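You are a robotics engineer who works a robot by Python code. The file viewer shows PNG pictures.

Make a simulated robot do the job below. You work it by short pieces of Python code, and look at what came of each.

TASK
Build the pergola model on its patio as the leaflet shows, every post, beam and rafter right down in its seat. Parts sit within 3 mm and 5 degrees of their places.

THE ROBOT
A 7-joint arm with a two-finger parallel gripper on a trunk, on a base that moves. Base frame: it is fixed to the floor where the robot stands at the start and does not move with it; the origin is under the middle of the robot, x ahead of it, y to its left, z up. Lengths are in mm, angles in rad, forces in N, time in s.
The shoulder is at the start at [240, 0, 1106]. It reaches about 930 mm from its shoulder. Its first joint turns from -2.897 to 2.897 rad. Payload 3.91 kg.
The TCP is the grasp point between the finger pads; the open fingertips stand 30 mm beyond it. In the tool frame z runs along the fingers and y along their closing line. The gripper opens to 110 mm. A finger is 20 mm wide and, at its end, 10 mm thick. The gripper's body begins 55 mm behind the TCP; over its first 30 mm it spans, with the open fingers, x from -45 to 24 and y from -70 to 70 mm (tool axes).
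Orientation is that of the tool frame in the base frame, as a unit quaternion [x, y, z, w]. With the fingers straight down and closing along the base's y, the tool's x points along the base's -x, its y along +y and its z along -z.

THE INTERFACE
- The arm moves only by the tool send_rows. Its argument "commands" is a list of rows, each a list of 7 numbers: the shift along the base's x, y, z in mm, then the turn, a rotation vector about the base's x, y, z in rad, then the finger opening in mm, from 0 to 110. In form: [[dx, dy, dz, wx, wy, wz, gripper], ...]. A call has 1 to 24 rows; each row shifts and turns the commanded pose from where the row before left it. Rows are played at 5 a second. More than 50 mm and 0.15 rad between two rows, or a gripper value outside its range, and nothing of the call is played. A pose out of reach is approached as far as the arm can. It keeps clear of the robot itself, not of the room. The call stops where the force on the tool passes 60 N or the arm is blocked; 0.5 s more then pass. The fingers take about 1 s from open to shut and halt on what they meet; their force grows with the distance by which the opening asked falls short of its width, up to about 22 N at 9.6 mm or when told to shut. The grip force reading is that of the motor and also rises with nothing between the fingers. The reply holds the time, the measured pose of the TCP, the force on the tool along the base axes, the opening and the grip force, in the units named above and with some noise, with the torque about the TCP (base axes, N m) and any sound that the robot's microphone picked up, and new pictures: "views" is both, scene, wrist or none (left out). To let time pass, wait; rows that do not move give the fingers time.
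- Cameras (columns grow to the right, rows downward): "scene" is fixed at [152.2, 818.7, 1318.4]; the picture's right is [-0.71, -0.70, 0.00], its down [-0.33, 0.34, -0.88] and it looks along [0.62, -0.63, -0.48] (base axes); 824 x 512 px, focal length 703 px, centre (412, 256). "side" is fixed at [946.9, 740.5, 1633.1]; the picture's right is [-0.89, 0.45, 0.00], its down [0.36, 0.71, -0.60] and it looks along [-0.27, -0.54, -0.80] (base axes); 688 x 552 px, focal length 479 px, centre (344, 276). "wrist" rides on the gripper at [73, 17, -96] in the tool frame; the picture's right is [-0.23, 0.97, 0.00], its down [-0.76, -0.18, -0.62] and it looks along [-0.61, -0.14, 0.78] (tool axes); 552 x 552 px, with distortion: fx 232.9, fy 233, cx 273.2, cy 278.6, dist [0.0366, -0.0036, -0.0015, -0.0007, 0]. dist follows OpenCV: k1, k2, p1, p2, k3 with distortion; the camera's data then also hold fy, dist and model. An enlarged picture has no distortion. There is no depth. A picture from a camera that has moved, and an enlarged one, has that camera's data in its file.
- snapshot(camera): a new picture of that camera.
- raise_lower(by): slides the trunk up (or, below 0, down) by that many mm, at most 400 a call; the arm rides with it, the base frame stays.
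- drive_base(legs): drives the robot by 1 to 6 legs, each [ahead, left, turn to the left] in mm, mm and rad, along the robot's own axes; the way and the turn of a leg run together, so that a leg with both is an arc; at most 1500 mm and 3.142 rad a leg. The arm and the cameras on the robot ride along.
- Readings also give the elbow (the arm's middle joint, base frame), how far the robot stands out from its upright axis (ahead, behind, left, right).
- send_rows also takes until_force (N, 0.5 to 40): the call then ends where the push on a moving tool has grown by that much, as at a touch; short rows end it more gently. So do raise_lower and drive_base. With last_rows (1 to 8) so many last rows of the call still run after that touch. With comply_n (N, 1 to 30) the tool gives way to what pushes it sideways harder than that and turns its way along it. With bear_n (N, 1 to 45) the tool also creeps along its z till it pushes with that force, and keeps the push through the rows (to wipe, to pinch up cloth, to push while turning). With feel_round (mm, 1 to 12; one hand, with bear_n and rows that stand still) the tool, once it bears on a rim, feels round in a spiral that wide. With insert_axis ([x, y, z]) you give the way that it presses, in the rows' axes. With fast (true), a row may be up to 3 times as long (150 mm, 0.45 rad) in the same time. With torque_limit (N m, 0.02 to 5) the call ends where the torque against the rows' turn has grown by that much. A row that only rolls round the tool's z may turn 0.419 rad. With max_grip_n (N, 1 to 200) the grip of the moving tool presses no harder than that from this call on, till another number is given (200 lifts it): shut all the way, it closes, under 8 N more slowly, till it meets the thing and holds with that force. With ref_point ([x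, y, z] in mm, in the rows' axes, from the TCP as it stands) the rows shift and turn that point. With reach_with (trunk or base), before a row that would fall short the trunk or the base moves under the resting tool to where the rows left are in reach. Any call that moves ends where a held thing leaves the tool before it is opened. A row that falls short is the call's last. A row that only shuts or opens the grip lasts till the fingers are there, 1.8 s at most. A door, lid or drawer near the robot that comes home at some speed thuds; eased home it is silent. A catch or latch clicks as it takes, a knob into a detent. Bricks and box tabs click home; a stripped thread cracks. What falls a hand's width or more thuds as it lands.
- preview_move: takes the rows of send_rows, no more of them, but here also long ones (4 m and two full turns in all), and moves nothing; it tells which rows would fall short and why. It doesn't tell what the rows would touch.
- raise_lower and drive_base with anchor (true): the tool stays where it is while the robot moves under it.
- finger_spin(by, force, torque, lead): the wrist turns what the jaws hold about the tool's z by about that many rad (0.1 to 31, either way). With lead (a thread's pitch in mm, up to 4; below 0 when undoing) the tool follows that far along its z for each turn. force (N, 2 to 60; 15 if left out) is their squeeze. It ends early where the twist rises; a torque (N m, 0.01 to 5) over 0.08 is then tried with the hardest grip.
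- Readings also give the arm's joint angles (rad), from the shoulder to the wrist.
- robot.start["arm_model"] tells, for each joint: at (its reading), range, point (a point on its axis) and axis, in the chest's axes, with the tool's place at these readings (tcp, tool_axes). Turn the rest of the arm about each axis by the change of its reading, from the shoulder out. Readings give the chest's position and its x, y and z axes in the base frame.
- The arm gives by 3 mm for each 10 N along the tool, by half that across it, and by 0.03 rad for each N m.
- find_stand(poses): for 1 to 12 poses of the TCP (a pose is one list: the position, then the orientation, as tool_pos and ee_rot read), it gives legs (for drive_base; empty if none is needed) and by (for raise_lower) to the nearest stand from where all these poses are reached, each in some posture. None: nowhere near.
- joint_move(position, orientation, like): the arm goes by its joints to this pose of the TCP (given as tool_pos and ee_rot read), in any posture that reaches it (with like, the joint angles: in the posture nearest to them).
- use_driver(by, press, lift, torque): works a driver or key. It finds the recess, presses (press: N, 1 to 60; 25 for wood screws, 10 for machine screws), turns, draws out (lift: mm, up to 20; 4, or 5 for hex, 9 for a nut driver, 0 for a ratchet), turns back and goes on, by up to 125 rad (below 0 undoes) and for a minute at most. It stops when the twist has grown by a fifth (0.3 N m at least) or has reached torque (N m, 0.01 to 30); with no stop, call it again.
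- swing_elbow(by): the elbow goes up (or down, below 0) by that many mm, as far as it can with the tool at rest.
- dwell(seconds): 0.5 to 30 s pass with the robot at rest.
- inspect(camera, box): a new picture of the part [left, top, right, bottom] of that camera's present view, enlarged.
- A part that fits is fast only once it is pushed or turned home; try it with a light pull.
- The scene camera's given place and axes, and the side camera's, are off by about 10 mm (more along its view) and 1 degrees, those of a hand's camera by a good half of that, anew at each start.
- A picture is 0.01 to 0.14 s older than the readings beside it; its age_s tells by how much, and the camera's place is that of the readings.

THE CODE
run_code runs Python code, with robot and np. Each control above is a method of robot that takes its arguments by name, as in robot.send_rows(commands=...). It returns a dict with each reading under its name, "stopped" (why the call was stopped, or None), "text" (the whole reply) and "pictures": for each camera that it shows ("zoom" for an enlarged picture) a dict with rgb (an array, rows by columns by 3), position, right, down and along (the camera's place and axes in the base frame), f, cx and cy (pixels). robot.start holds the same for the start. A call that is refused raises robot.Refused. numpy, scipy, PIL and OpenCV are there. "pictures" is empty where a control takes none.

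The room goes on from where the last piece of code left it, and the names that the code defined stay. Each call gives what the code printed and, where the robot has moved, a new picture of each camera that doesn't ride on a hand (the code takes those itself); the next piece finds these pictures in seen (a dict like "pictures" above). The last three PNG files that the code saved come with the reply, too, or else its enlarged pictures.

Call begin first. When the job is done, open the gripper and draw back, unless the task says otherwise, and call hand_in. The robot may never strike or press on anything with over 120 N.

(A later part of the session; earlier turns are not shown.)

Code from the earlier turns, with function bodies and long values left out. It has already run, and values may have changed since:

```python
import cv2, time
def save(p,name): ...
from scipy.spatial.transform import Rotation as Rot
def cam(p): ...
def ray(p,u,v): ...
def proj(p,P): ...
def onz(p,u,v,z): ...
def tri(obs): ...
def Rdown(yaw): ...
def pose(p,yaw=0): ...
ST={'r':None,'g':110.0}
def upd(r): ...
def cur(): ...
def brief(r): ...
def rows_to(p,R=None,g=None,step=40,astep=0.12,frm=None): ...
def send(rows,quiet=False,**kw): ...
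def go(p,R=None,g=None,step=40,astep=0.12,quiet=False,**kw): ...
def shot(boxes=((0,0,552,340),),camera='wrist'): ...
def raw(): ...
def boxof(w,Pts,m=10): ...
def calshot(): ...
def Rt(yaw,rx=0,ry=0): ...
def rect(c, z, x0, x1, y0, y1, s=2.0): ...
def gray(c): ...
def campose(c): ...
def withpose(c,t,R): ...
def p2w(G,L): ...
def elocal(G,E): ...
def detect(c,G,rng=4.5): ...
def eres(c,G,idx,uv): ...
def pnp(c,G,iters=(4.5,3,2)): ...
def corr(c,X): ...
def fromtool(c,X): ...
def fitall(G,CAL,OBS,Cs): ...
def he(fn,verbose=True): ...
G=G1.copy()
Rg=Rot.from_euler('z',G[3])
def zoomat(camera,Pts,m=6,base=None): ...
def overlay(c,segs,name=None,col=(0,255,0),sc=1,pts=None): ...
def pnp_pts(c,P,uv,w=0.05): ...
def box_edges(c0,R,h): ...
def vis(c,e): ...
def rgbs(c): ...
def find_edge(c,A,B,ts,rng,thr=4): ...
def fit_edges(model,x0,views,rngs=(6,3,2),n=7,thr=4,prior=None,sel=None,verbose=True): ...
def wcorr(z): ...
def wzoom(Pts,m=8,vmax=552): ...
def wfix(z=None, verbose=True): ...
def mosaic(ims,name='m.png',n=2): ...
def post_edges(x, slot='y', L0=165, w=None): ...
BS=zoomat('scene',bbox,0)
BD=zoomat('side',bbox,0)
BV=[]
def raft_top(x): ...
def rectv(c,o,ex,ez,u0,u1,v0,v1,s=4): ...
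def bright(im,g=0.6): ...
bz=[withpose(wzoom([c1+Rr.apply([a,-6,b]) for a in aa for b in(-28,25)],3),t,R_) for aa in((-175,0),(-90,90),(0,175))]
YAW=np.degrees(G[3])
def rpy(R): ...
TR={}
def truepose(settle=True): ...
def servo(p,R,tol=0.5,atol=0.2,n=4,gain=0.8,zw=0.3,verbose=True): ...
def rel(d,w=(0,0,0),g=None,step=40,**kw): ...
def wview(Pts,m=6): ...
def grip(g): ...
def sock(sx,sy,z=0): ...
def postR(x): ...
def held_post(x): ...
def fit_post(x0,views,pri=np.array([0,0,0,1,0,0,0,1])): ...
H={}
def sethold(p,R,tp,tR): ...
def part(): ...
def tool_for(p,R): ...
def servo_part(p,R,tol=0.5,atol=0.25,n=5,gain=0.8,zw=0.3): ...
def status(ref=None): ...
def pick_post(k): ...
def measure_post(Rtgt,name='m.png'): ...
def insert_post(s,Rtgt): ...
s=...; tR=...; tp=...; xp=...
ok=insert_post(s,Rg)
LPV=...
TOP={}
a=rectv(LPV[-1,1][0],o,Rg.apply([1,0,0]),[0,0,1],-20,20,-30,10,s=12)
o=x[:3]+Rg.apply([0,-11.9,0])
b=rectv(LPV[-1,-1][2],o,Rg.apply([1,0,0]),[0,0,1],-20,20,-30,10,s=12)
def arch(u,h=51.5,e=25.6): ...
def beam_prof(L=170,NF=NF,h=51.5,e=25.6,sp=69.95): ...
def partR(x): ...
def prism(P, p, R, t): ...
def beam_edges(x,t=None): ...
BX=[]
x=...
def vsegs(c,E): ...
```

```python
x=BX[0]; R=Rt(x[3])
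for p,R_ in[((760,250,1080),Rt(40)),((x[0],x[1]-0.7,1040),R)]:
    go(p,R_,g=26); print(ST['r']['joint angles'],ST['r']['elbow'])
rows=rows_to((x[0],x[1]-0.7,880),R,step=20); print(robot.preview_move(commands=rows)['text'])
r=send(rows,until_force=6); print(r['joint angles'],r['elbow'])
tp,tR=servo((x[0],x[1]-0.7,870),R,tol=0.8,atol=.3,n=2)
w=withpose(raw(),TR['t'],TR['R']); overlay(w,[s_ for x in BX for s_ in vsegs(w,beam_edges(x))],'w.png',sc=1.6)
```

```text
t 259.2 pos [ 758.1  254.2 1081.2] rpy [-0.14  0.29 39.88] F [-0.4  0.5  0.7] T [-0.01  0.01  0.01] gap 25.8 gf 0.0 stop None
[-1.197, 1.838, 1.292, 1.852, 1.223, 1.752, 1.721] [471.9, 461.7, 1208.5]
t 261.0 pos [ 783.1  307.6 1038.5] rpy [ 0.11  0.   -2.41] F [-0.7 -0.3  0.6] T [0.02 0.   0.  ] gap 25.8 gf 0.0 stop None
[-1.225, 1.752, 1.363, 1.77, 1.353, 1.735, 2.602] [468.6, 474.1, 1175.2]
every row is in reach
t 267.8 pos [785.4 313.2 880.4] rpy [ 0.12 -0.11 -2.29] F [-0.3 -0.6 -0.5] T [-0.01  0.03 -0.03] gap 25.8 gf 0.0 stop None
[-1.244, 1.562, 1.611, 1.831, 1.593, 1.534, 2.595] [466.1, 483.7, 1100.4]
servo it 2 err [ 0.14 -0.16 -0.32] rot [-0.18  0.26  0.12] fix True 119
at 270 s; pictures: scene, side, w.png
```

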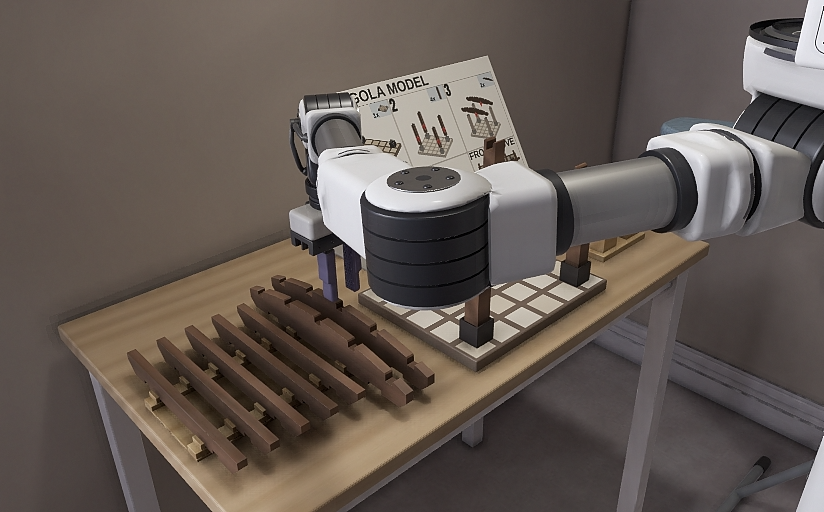

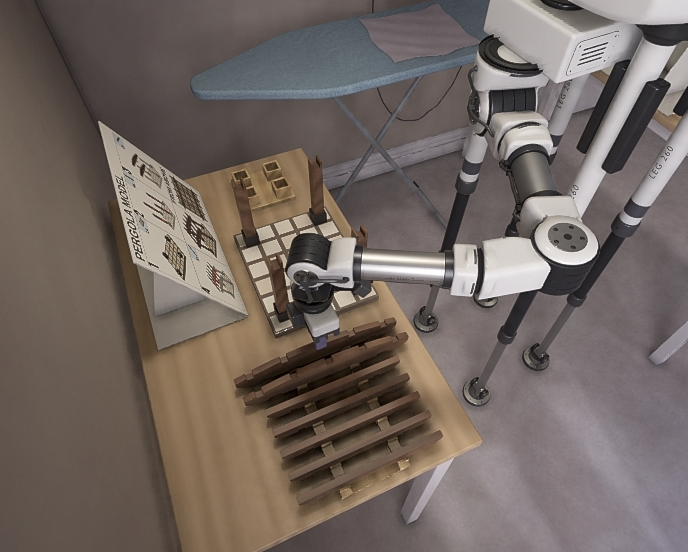

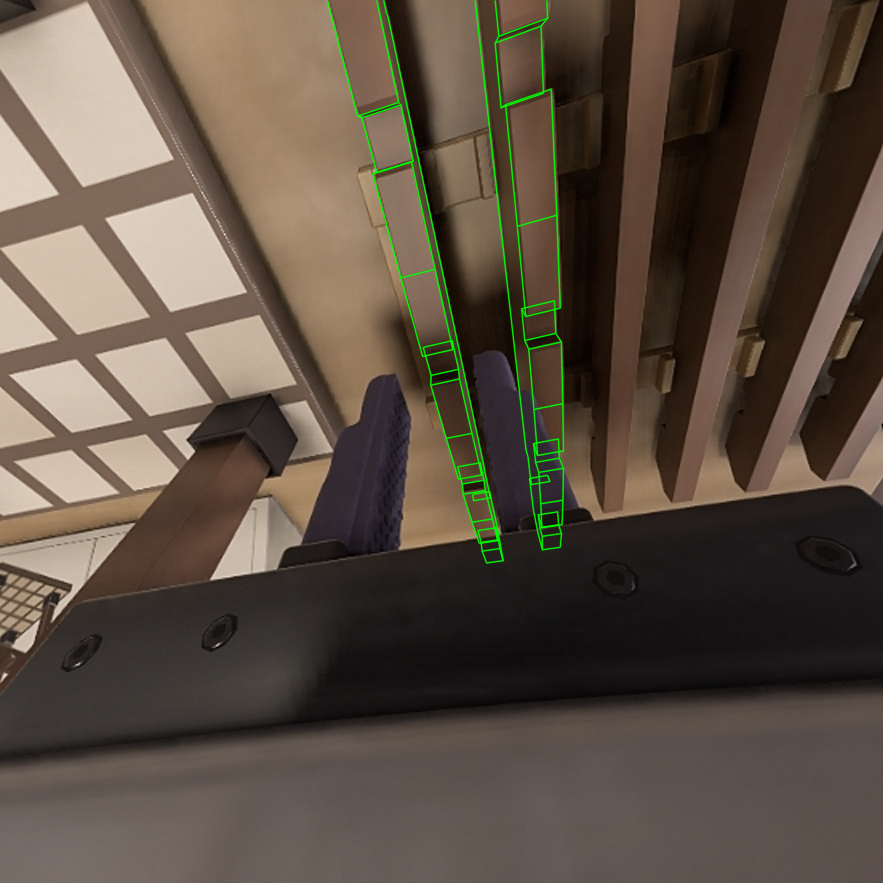

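```python
r=rel((0,0,-56),step=8,until_force=4); print(r['elbow'])
assert not r['stopped']
tp,tR=servo((x[0],x[1]-0.7,814),R,tol=0.7,atol=.3,n=3)
grip(15); r=grip(0)
tp,tR=truepose(); sethold(x[:3],Rot.from_euler('z',x[3],degrees=True),tp,tR); print(H['p'],TR['ok'],ST['r']['mean force'])
r=rel((0,0,70),step=8,until_force=6); status()
w=withpose(raw(),TR['t'],TR['R']); overlay(w,vsegs(w,prism(beam_prof(),*part(),12)),'w.png',sc=1.6)
```

```text
t 272.7 pos [784.7 312.1 812.8] rpy [-0.12  0.23 -2.41] F [-0.2 -0.6  0. ] T [-0.03 -0.01 -0.01] gap 25.8 gf 0.1 stop None
[470.1, 479.8, 1064.3]
servo it 2 err [-0.37 -0.36  0.35] rot [ 0.18 -0.11  0.12] fix True 56
t 276.2 pos [783.1 310.5 815.1] rpy [ 0.23 -0.11 -2.29] F [ 0.1  0.  -0.2] T [ 0.01  0.02 -0.02] gap 15.0 gf 0.1 stop None
t 277.4 pos [783.1 310.5 815.1] rpy [ 0.23 -0.11 -2.29] F [ 0.  -0.2  0.4] T [ 0.   -0.09  0.01] gap 12.0 gf 21.9 stop None
[ 0.09  1.27 41.72] True [-0.36, -0.17, -0.24]
t 281.1 pos [783.9 311.9 884.1] rpy [ 0.23 -0.11 -2.29] F [ 0.1  0.  -0.8] T [ 0.   -0.02  0.03] gap 12.0 gf 22.4 stop None
part [ 54.18 228.75  62.7 ] rot [-0.01  0.02 -0.18] F [-0.17  0.09 -0.94] T [-0.01  0.02  0.03] gap 12.0 fix True 124
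at 282 s; pictures: scene, side, w.png
```

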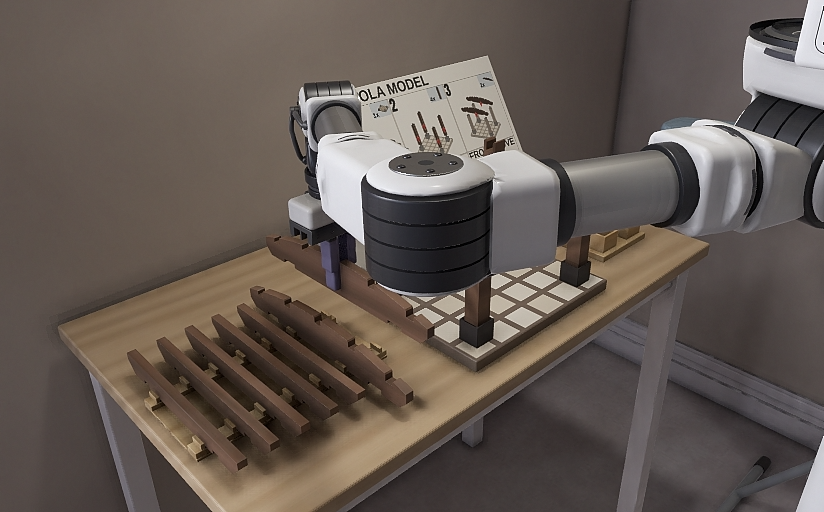

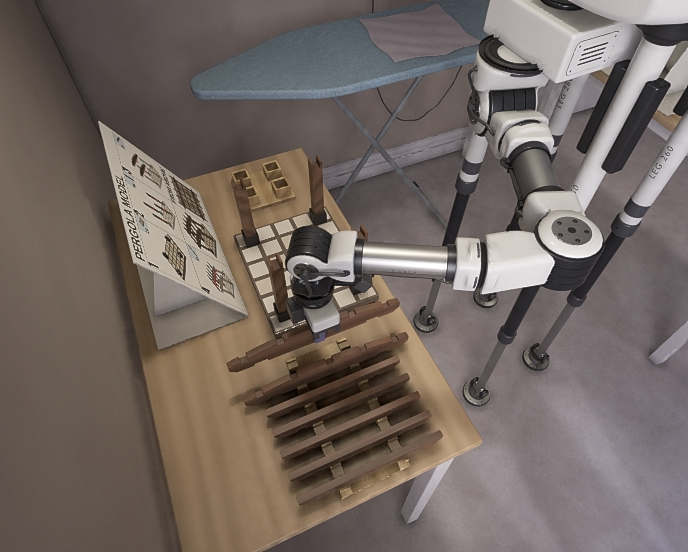

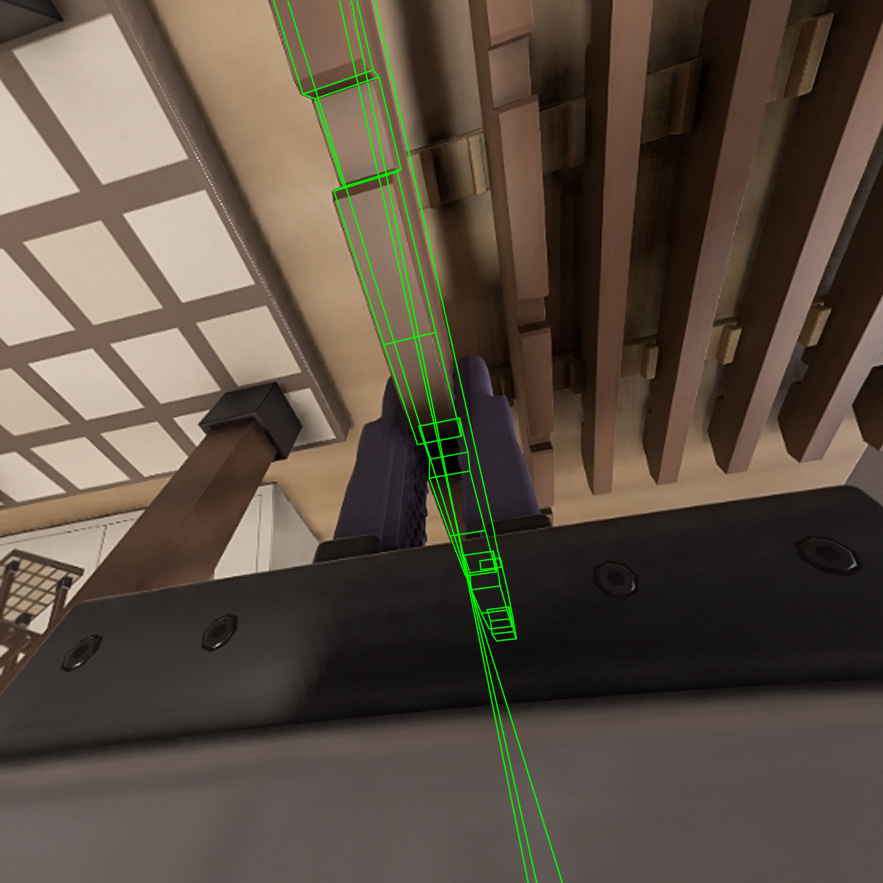

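```python
go((780,320,1065),Rt(YAW),step=30); go((760,280,1065),Rt(YAW+90),astep=0.1)
Rb=Rg*Rot.from_euler('z',90,degrees=True)
cb=(TOP[1,1][:3]+TOP[1,-1][:3])/2; cb[2]=G[2]+163.2
pt,Rtt=tool_for(cb+[0,0,75],Rb); go(pt,Rtt,step=30)
servo_part(cb+[0,0,40],Rb,tol=1,atol=.4,n=2); print(ST['r']['joint angles'],ST['r']['elbow'])
def held_views(prof,L,hh):
    truepose(); pp,pR=part(); vs=[]
    for camn in('scene','side'):
        for a in(-1,1):
            vs.append(zoomat(camn,[pp+pR.apply([a*u,0,z]) for u in(40,L+5) for z in(-25,hh)],4))
    vs.append(wview([pp+pR.apply([u,b,z]) for u in(-85,0) for b in(-15,15) for z in(0,hh)]))
    return vs,pp,pR
vs,pp,pR=held_views(beam_prof(),170,50)
mosaic([overlay(c,vsegs(c,prism(beam_prof(),pp,pR,12))) for c in vs[:4]])
```

```text
t 283.5 pos [ 778.5  320.4 1067.7] rpy [-0.23  0.11 -2.41] F [ 0.  -0.3 -0.1] T [0.01 0.   0.04] gap 12.0 gf 22.3 stop None
t 287.1 pos [ 761.  280. 1064.] rpy [ 0.33 -0.16 87.73] F [-0.6  0.6 -0.9] T [0.03 0.01 0.01] gap 12.0 gf 21.7 stop None
t 289.0 pos [ 806.5   83.2 1057.1] rpy [ 0.16  0.17 87.89] F [-0.6  0.6 -1.4] T [ 0.   -0.01  0.  ] gap 12.0 gf 22.0 stop None
servo_part it 2 err [0.01 0.76 0.32] rot [ 0.06  0.12 -0.11] fix True 224 0.051
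[-0.778, 1.897, 1.517, 1.759, 1.236, 1.567, 0.62] [583.9, 367.3, 1220.4]
at 292 s; pictures: scene, side, m.png
```

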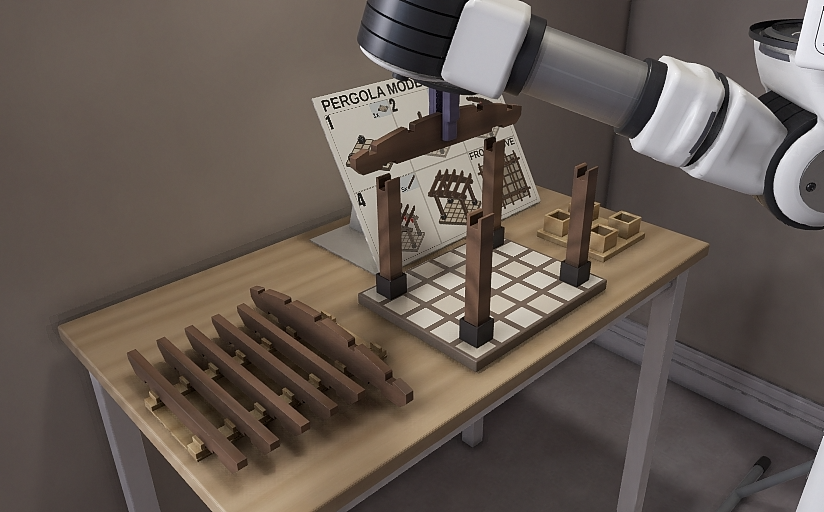

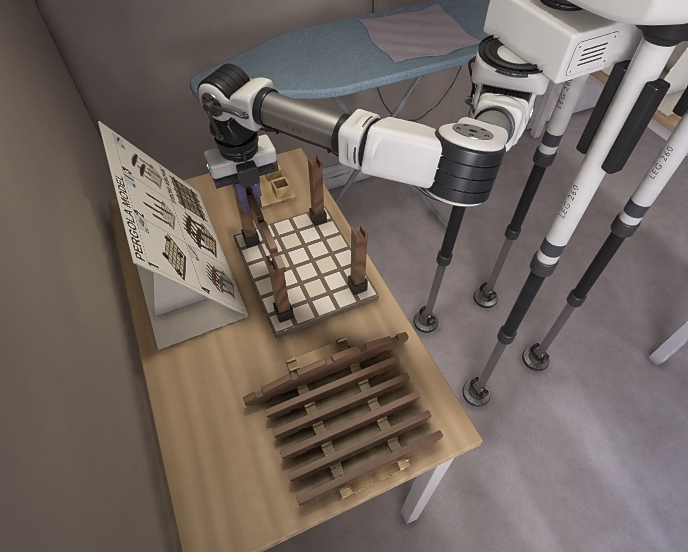

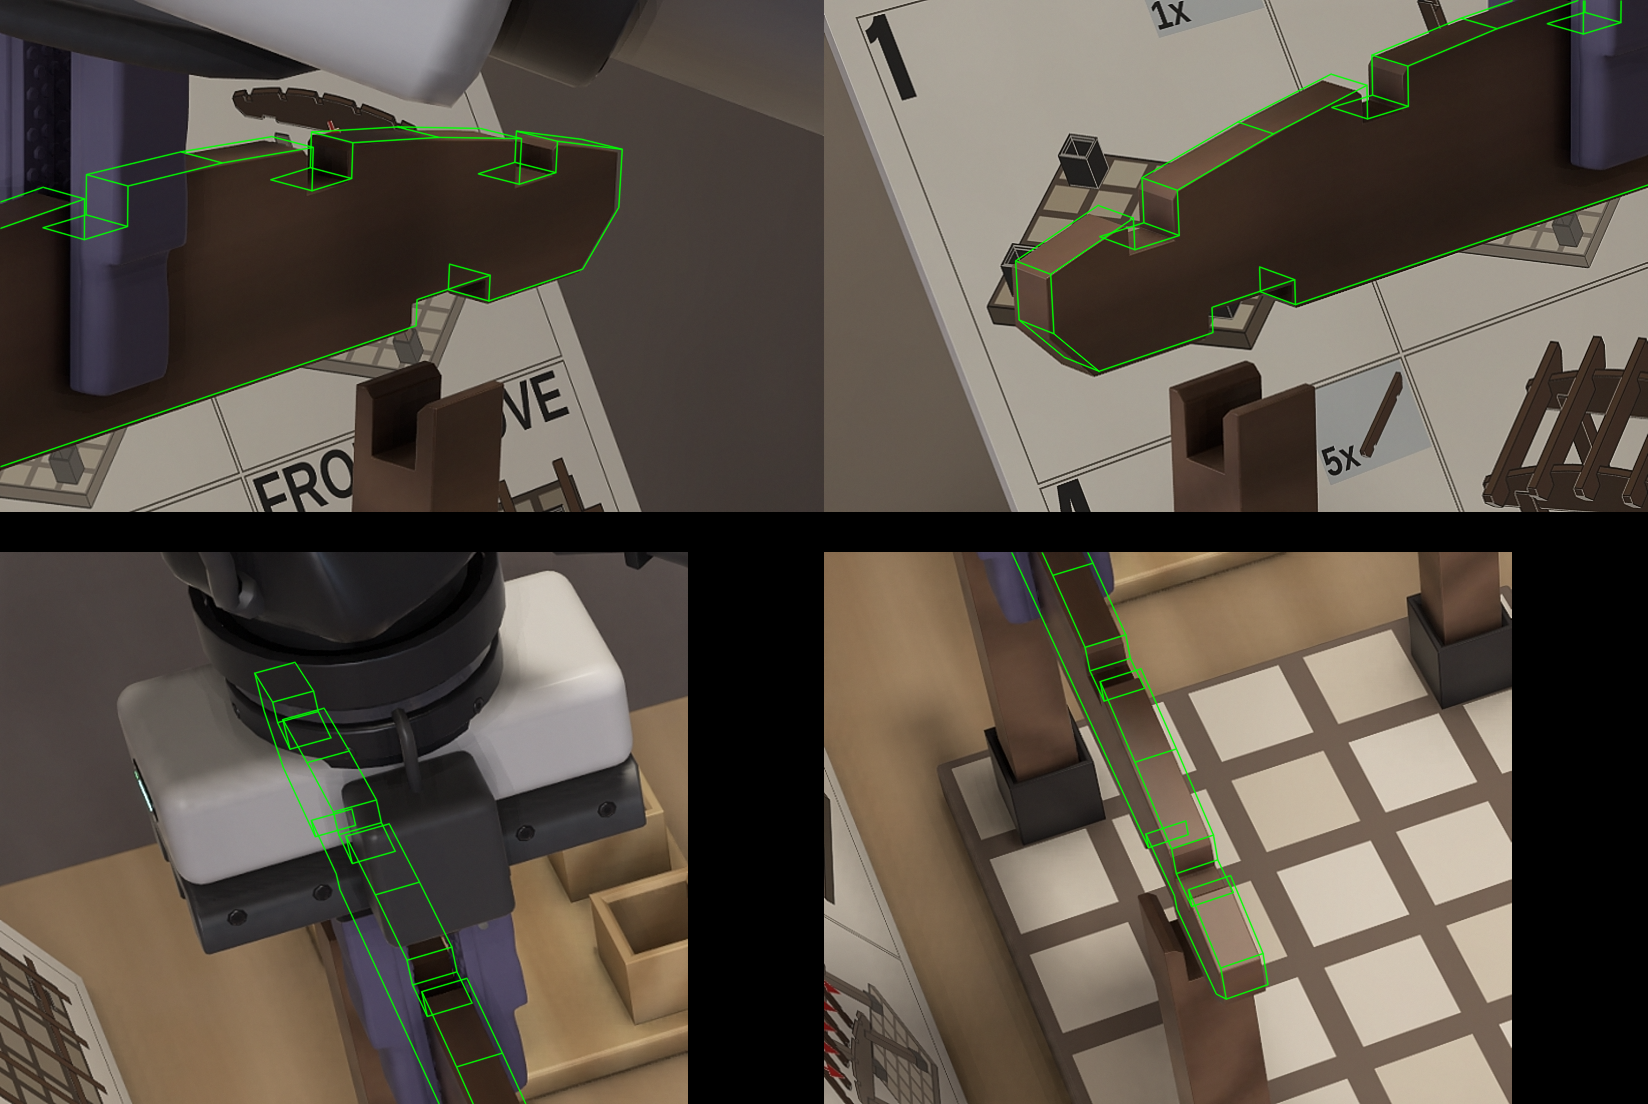

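```python
def fit_part(proff,pp,pR,vs,t=12,extra=(),pri=None,rngs=(7,4,2.5),n=4,sel=None):
    mk=lambda x:(pp+pR.apply(x[:3]),pR*Rot.from_euler('xyz',x[3:6],degrees=True))
    m=lambda x: prism(proff(*x[6:]),*mk(x),t)
    pr=np.r_[0,0,0,2,0,0,np.zeros(len(extra))] if pri is None else pri
    x=fit_edges(m,np.r_[np.zeros(6),extra],vs,rngs=rngs,n=n,prior=pr,sel=sel)
    return (*mk(x),x)
bp=lambda L,h,e,a,b,c: beam_prof(L,np.array([a,b,c,b,a]),h,e)
p1,R1,xx=fit_part(bp,pp,pR,[vs[0],vs[1],vs[3],vs[4]],extra=(170,51.5,25.6,25.1,38.4,42.9))
p2,R2,_=fit_part(bp,pp,pR,[vs[0],vs[1],vs[3]],extra=(170,51.5,25.6,25.1,38.4,42.9))
BP=bp(*xx[6:]); NFf=xx[9:]
mosaic([overlay(c,vsegs(c,prism(BP,p1,R1,12))) for c in [vs[0],vs[1],vs[3],vs[4]]])
print(TR['tR'].inv().apply(p1-TR['tp']))
```

```text
fit [    0.44    -0.82    -1.2      0.25     0.11    -0.03   169.98    51.77    25.87    25.16    38.23 -6376.38] n 220 med 0.31
fit [  0.35  -0.87  -1.24   0.35   0.1    0.   170.07  51.76  25.9   25.78  38.3   11.41] n 213 med 0.3
[-0.34  0.45 42.91]
at 292 s; pictures: m.png
```

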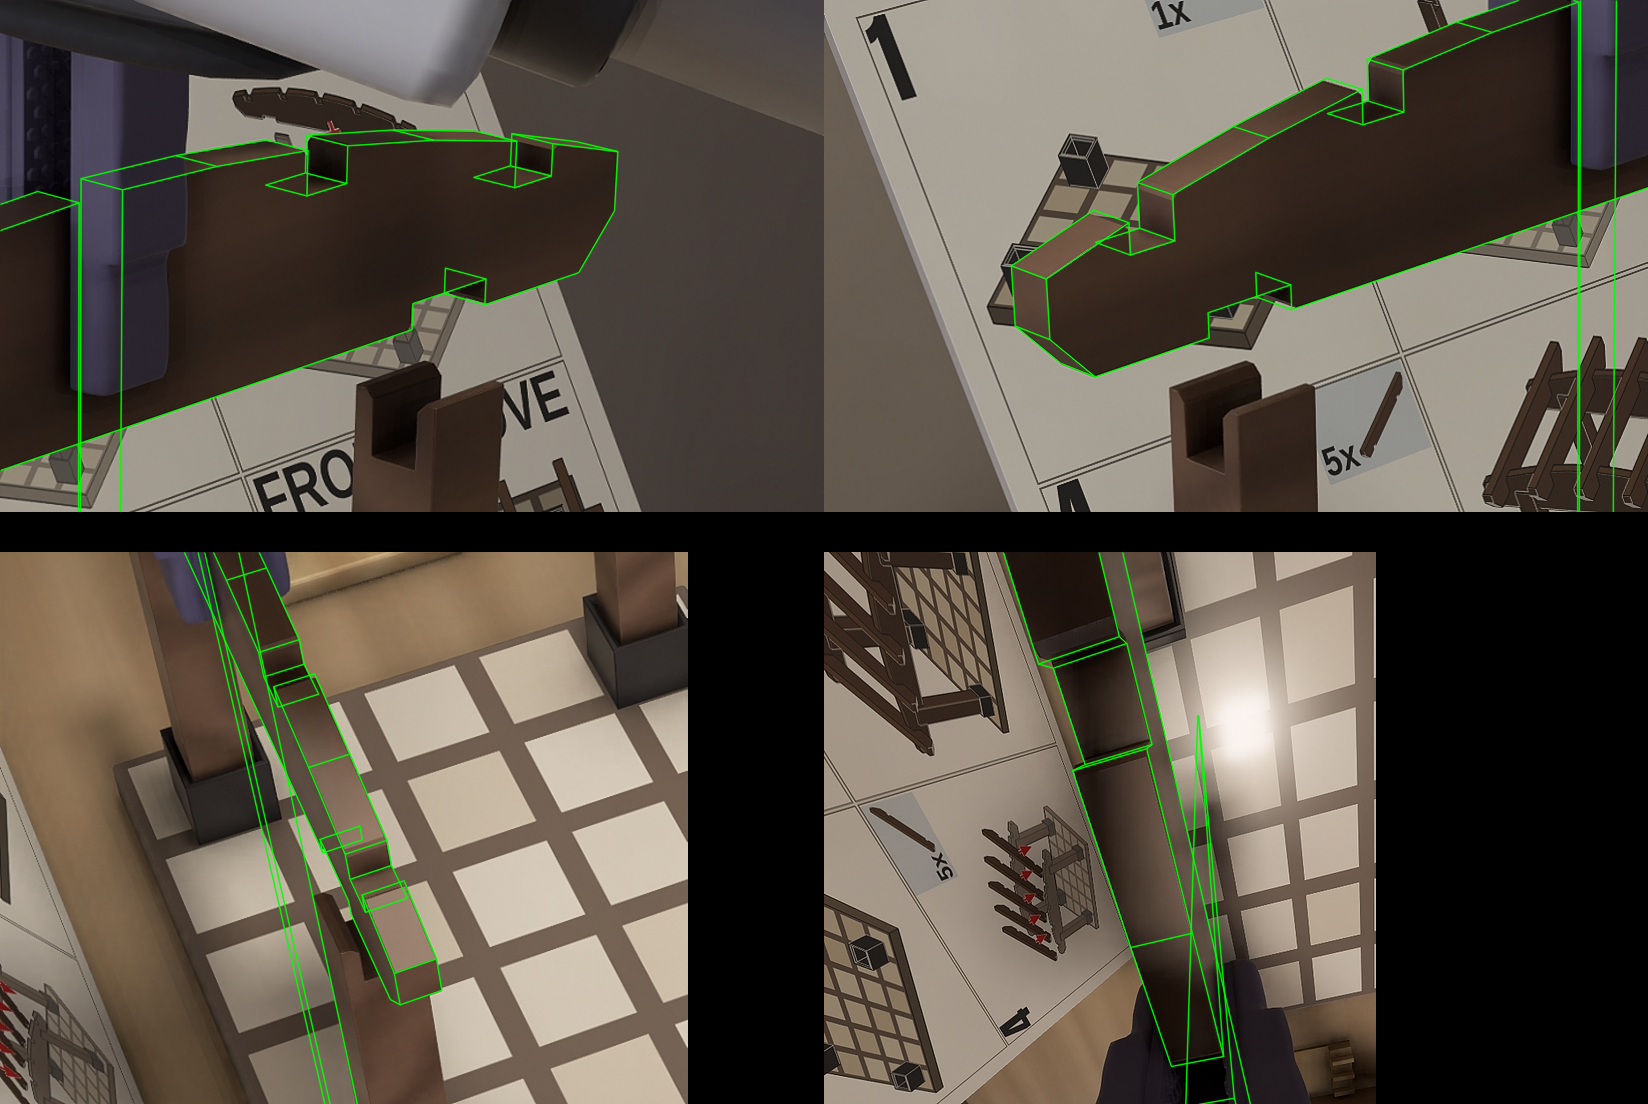

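```python
BP=bp(170,51.77,25.9,25.3,38.3,42.9)
sethold(p1,R1,TR['tp'],TR['tR'])
e=servo_part(cb+[0,0,25],Rb,tol=0.5,atol=0.25,n=6,gain=0.7)
assert np.linalg.norm(e[:2])<1.2
r=rel((0,0,-14),step=2,until_force=4); status(cb)
def look_seat(pts,name='m.png',h=35):
    vs=[zoomat(cn,[p+[a,b,z] for a in(-20,20) for b in(-25,25) for z in(-15,h)]) for cn in('scene','side') for p in pts]
    mosaic([bright(c['rgb'],.75) for c in vs],name); return vs
_=look_seat([sock(1,1,165),sock(1,-1,165)])
```

```text
servo_part it 6 err [-0.58  0.39  0.38] rot [-0.01 -0.3   0.35] fix True 223 0.058
t 300.6 pos [806.2  85.  997.3] rpy [-0.16 -0.16 88.22] F [-0.3  0.  -0.5] T [-0.01 -0.02  0.  ] gap 12.0 gf 22.4 stop None
part [-0.14  0.4  11.84] rot [-0.3   0.   90.33] F [-0.13  0.28 -1.4 ] T [-0.06  0.   -0.01] gap 12.0 fix True 217
at 301 s; pictures: scene, side, m.png
```

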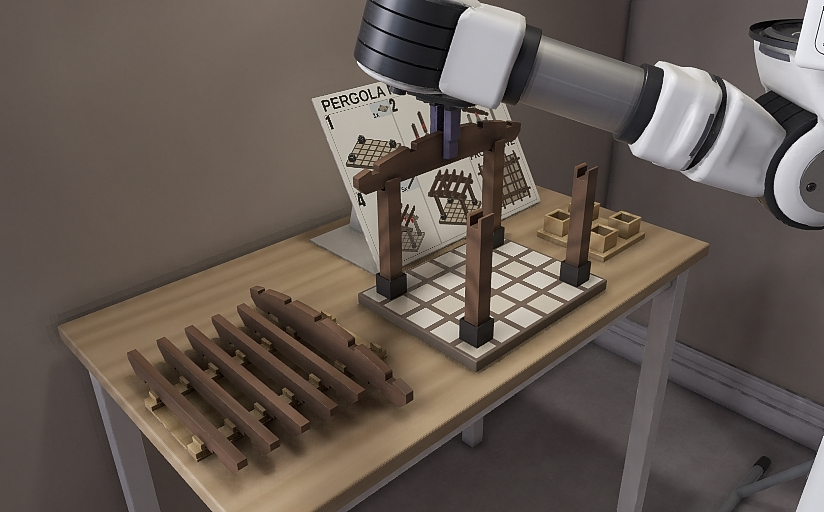

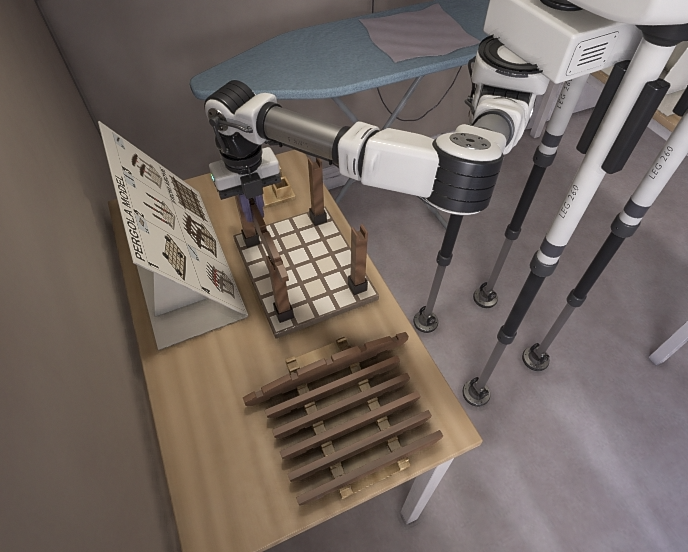

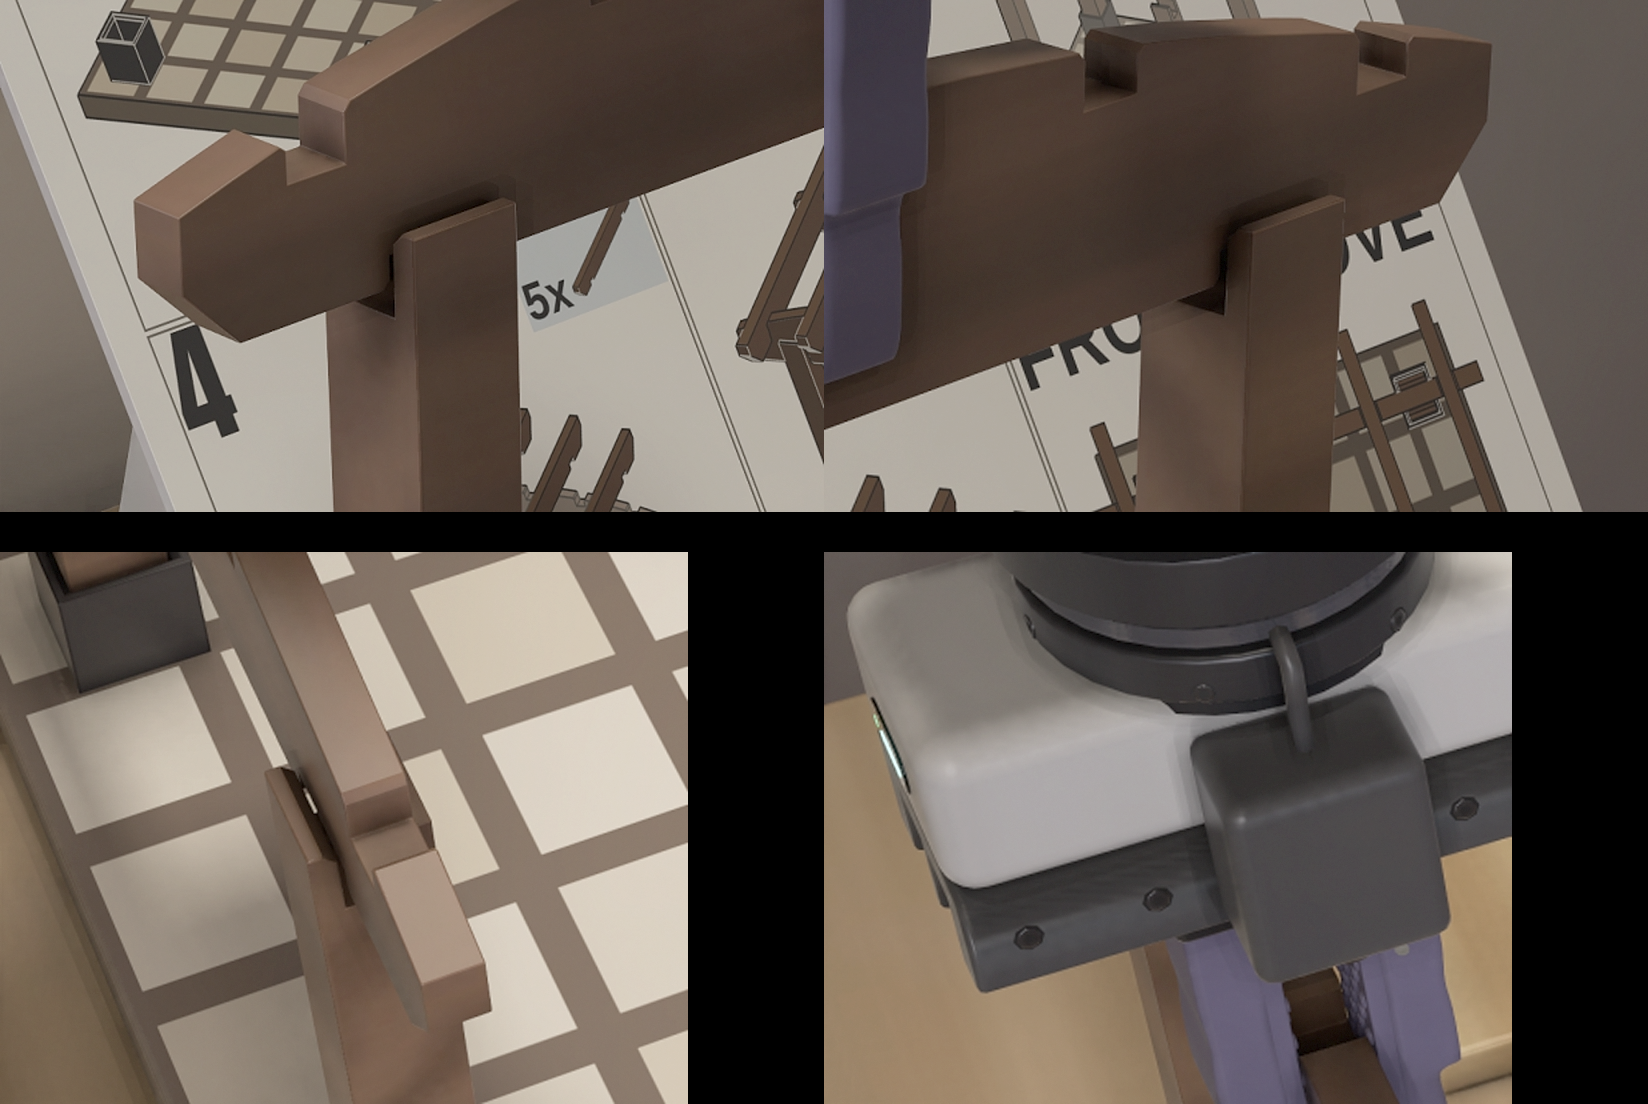

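```python
r=rel((0,0,-18),step=1,until_force=7); status(cb)
_=look_seat([sock(1,1,165),sock(1,-1,165)])
```

```text
t 304.9 pos [804.4  84.4 985.8] rpy [-0.24 -0.08 88.22] F [-0.3  0.8  0.2] T [0.01 0.01 0.  ] gap 12.0 gf 22.4 stop stopped in row 16: the force on the tool changed by as much as was asked; the commanded pose now lies on the row's line, as far along as the tool got
part [-0.47 -0.05  0.37] rot [-0.31  0.01 90.32] F [-0.03  0.5   0.6 ] T [ 0.02 -0.02 -0.01] gap 12.0 fix True 214
at 305 s; pictures: scene, side, m.png
```

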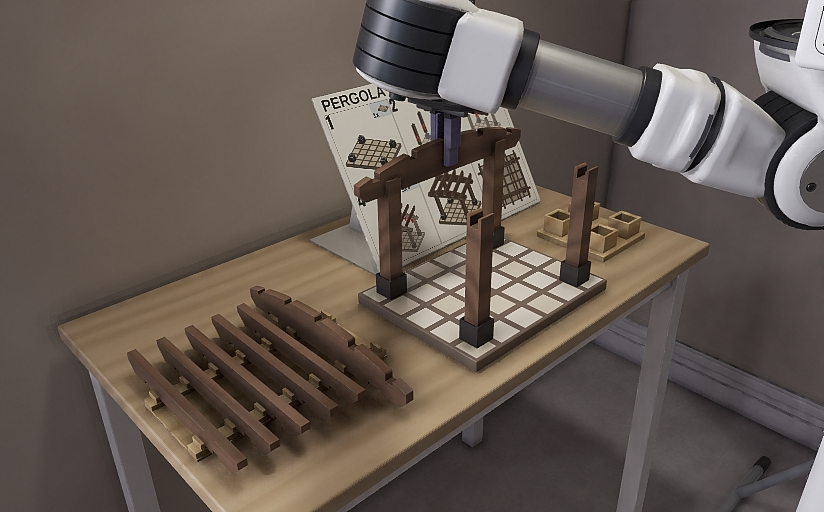

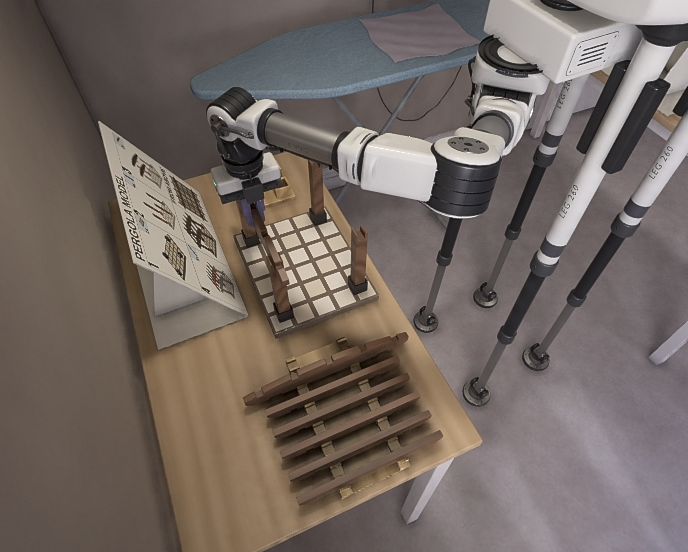

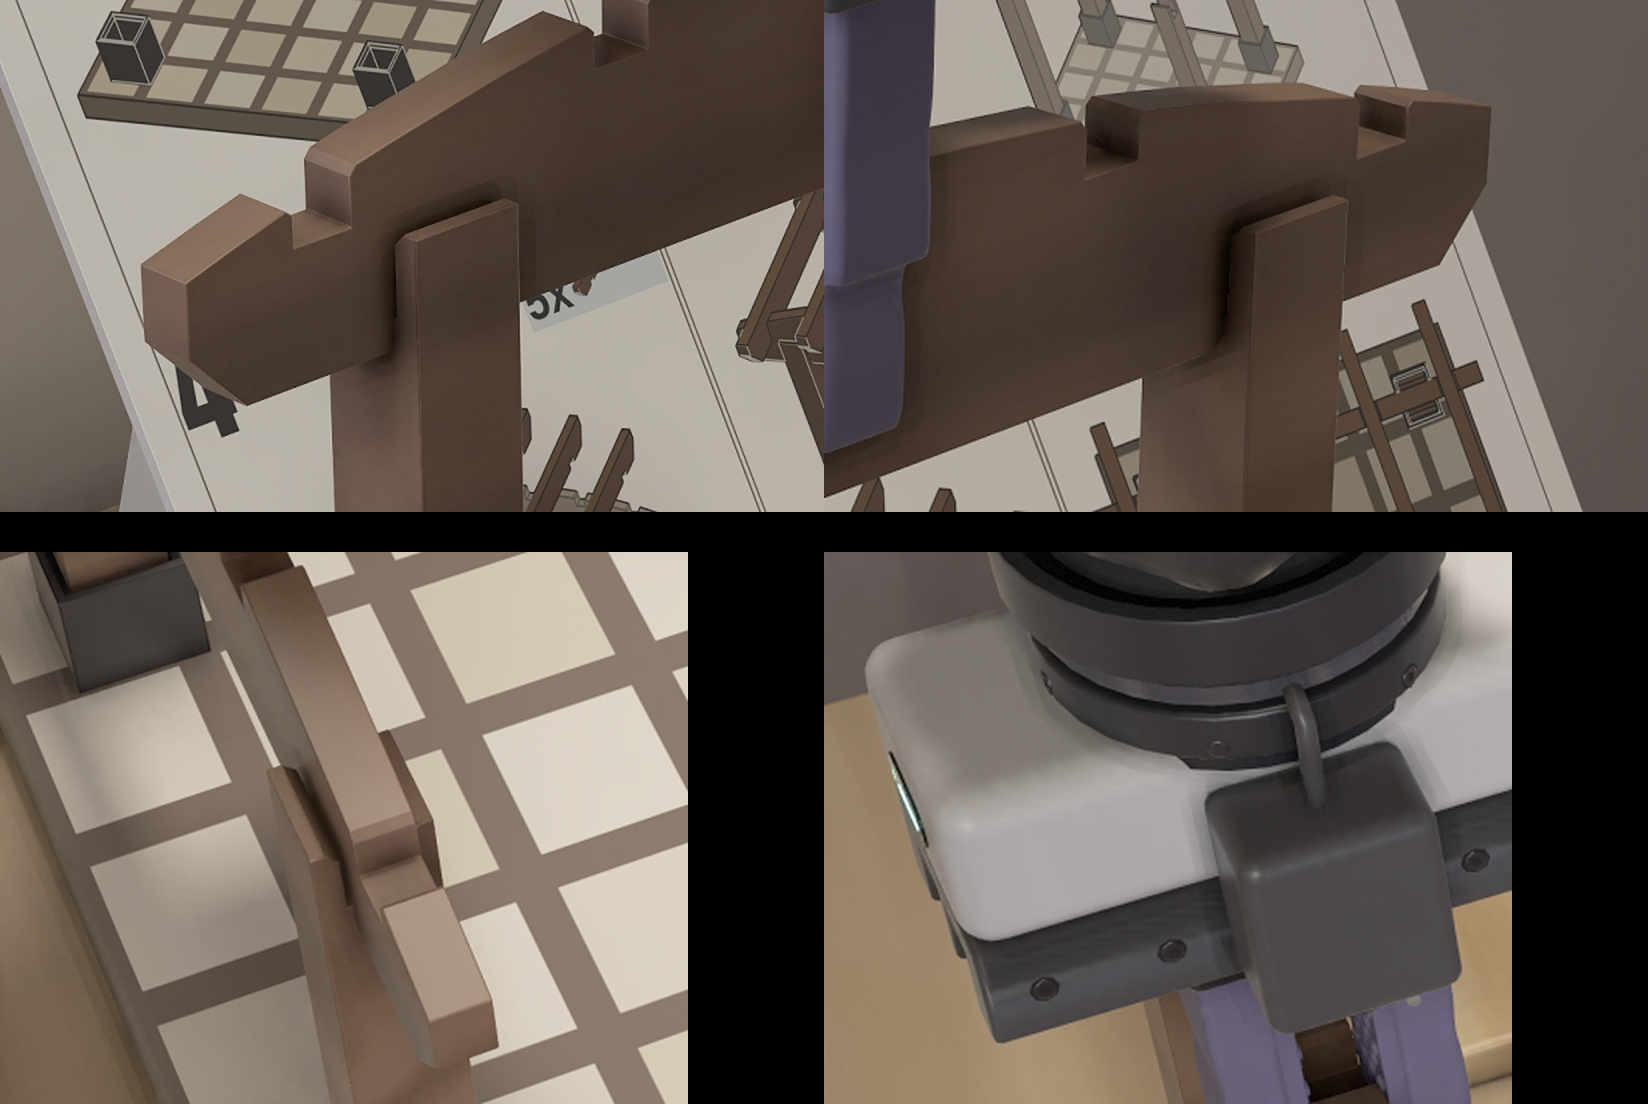

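```python
grip(30); r=rel((0,0,85),step=15,until_force=5)
assert not r['stopped']
x=BX[1]; R=Rt(x[3])
go((780,300,1075),Rt(40),g=26); go((x[0],x[1]-0.5,1060),R); servo((x[0],x[1]-0.5,1040),R,tol=1.5,atol=.5,n=1)
r=rel((0,0,-170),step=20,until_force=5); print(r['joint angles'],r['elbow'])
assert not r['stopped']
tp,tR=servo((x[0],x[1]-0.5,870),R,tol=0.8,atol=.3,n=2)
w=withpose(raw(),TR['t'],TR['R']); overlay(w,vsegs(w,beam_edges(x)),'w.png',sc=1.6)
```

```text
t 306.6 pos [804.4  84.3 985.8] rpy [-0.24 -0.08 88.22] F [-1.   0.6  0.8] T [0.   0.   0.01] gap 29.8 gf 0.0 stop None
t 310.4 pos [ 805.    85.7 1070.2] rpy [-0.24 -0.08 88.22] F [ 0.1 -0.2  0. ] T [ 0.02 -0.02  0.01] gap 29.8 gf 0.1 stop None
t 312.3 pos [ 780.6  299.2 1076.1] rpy [-0.25 -0.03 39.62] F [ 0.   0.7 -0.6] T [0.   0.02 0.01] gap 26.0 gf 0.0 stop None
t 314.2 pos [ 783.2  351.8 1060.2] rpy [ 0.11  0.   -2.29] F [-0.7  0.9  0. ] T [ 0.02 -0.03  0.  ] gap 26.0 gf 0.0 stop None
servo it 1 err [ 0.33 -1.04  0.23] rot [ 0.09  0.03 -0.16] fix True 233
t 323.0 pos [779.4 350.9 868.8] rpy [ 0.11  0.   -2.64] F [-0.1 -0.5  0.4] T [0.   0.02 0.01] gap 26.0 gf 0.0 stop None
[-1.299, 1.545, 1.63, 1.791, 1.611, 1.518, 2.693] [448.5, 490.7, 1092.5]
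servo it 1 err [-0.45 -0.08 -0.27] rot [ 0.08  0.01 -0.14] fix True 81
at 325 s; pictures: scene, side, w.png
```

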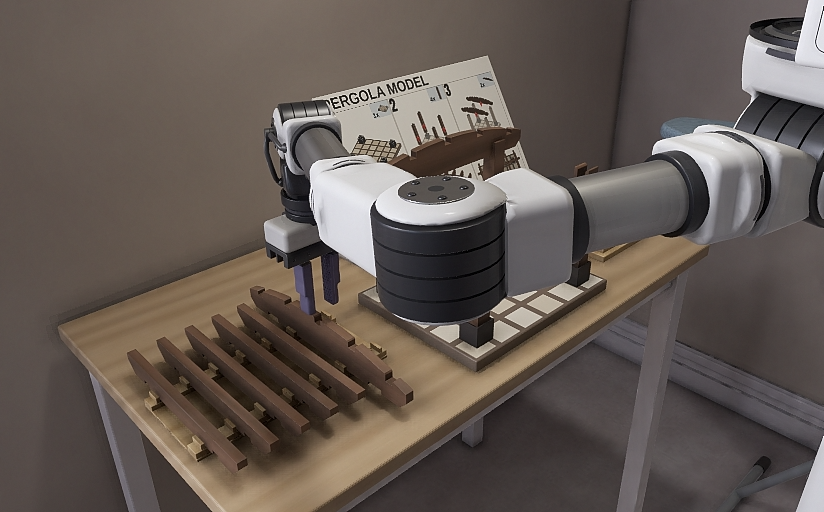

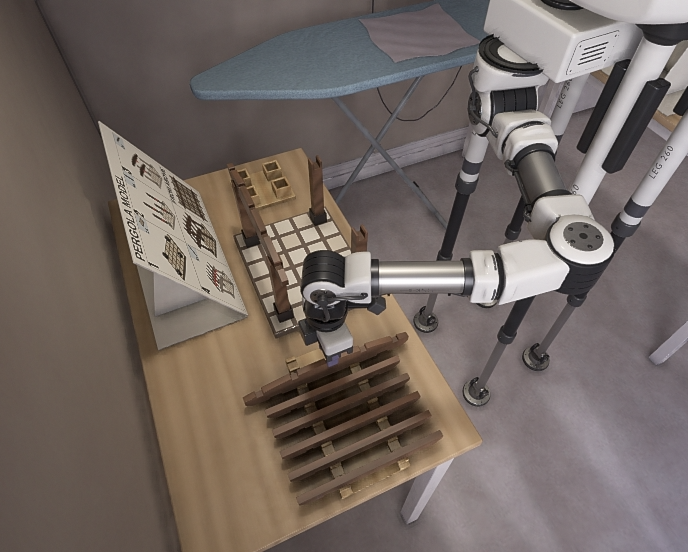

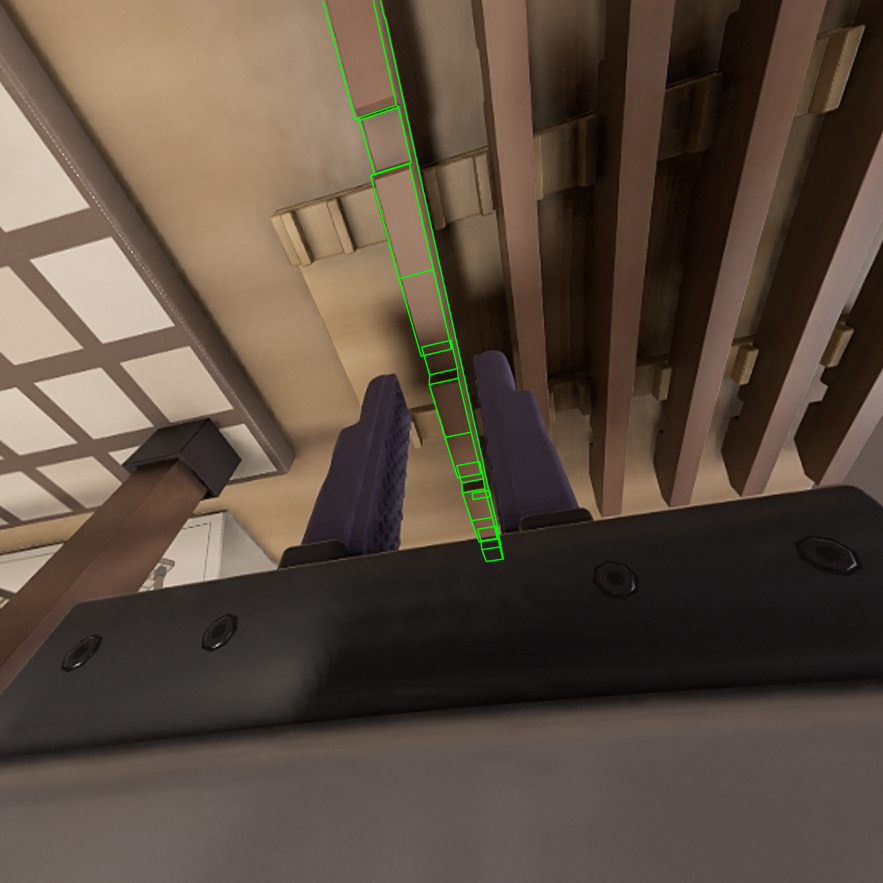

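```python
r=rel((0,0,-56),step=8,until_force=4); print(r['elbow'])
assert not r['stopped']
tp,tR=servo((x[0],x[1]-0.5,814),R,tol=0.8,atol=.3,n=2)
grip(15); r=grip(0); assert abs(r['finger_gap']-12)<1
tp,tR=truepose(); sethold(x[:3],Rot.from_euler('z',x[3],degrees=True),tp,tR); print(H['p'],TR['ok'],ST['r']['mean force'])
H['p'][1]=0.45
r=rel((0,0,50),step=8,until_force=6); assert not r['stopped']
go((775,365,1080),Rt(YAW),step=30); go((720,330,1080),Rt(YAW+90),astep=0.1)
cb=(TOP[-1,1][:3]+TOP[-1,-1][:3])/2; cb[2]=G[2]+163.2
pt,Rtt=tool_for(cb+[0,0,90],Rb); go(pt,Rtt,step=30)
servo_part(cb+[0,0,40],Rb,tol=1,atol=.4,n=2); print(ST['r']['joint angles'],ST['r']['elbow'])
vs,pp,pR=held_views(BP,170,50)
mosaic([overlay(c,vsegs(c,prism(BP,pp,pR,12))) for c in vs[:4]])
```

```text
t 327.2 pos [781.2 351.2 815.3] rpy [ 0.11  0.   -2.52] F [ 0.2  0.  -0.4] T [0.   0.04 0.  ] gap 26.0 gf 0.0 stop None
[450.8, 487.0, 1069.9]
servo it 1 err [ 0.36 -0.04  0.18] rot [ 0.02 -0.16 -0.06] fix False 25
t 329.8 pos [780.7 352.6 814.1] rpy [ 0.12 -0.23 -2.41] F [-0.4  0.8 -0.7] T [-0.03 -0.03  0.01] gap 14.8 gf 0.0 stop None
t 331.0 pos [780.7 352.6 814.1] rpy [ 0.12 -0.23 -2.41] F [0.4 0.1 0.1] T [-0.02  0.    0.  ] gap 11.8 gf 22.3 stop None
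[ 0.5   0.51 42.72] False [0.02, -0.36, 0.07]
t 333.9 pos [781.5 353.1 864.5] rpy [ 0.12 -0.23 -2.41] F [ 0.3  0.1 -2.2] T [-0.01  0.    0.01] gap 11.8 gf 21.6 stop None
t 336.0 pos [ 774.9  367.7 1080.4] rpy [ 0.23  0.   -2.06] F [ 0.3  0.1 -1.5] T [-0.02  0.   -0.01] gap 11.8 gf 22.3 stop None
t 339.6 pos [ 719.9  327.  1078. ] rpy [-0.17  0.16 87.57] F [-0.6 -0.3 -1.6] T [-0.01 -0.01  0.02] gap 11.8 gf 22.3 stop None
t 341.9 pos [ 635.1   91.8 1076.4] rpy [ 0.17 -0.32 87.89] F [-0.5 -0.5 -0.4] T [0.02 0.   0.01] gap 11.8 gf 22.2 stop None
servo_part it 1 err [ 0.71 -0.04 -1.62] rot [ 0.03  0.03 -0.01] fix True 193 0.059
[-1.051, 1.883, 1.306, 2.332, 1.166, 1.543, 0.293] [514.3, 430.6, 1225.4]
at 344 s; pictures: scene, side, m.png
```

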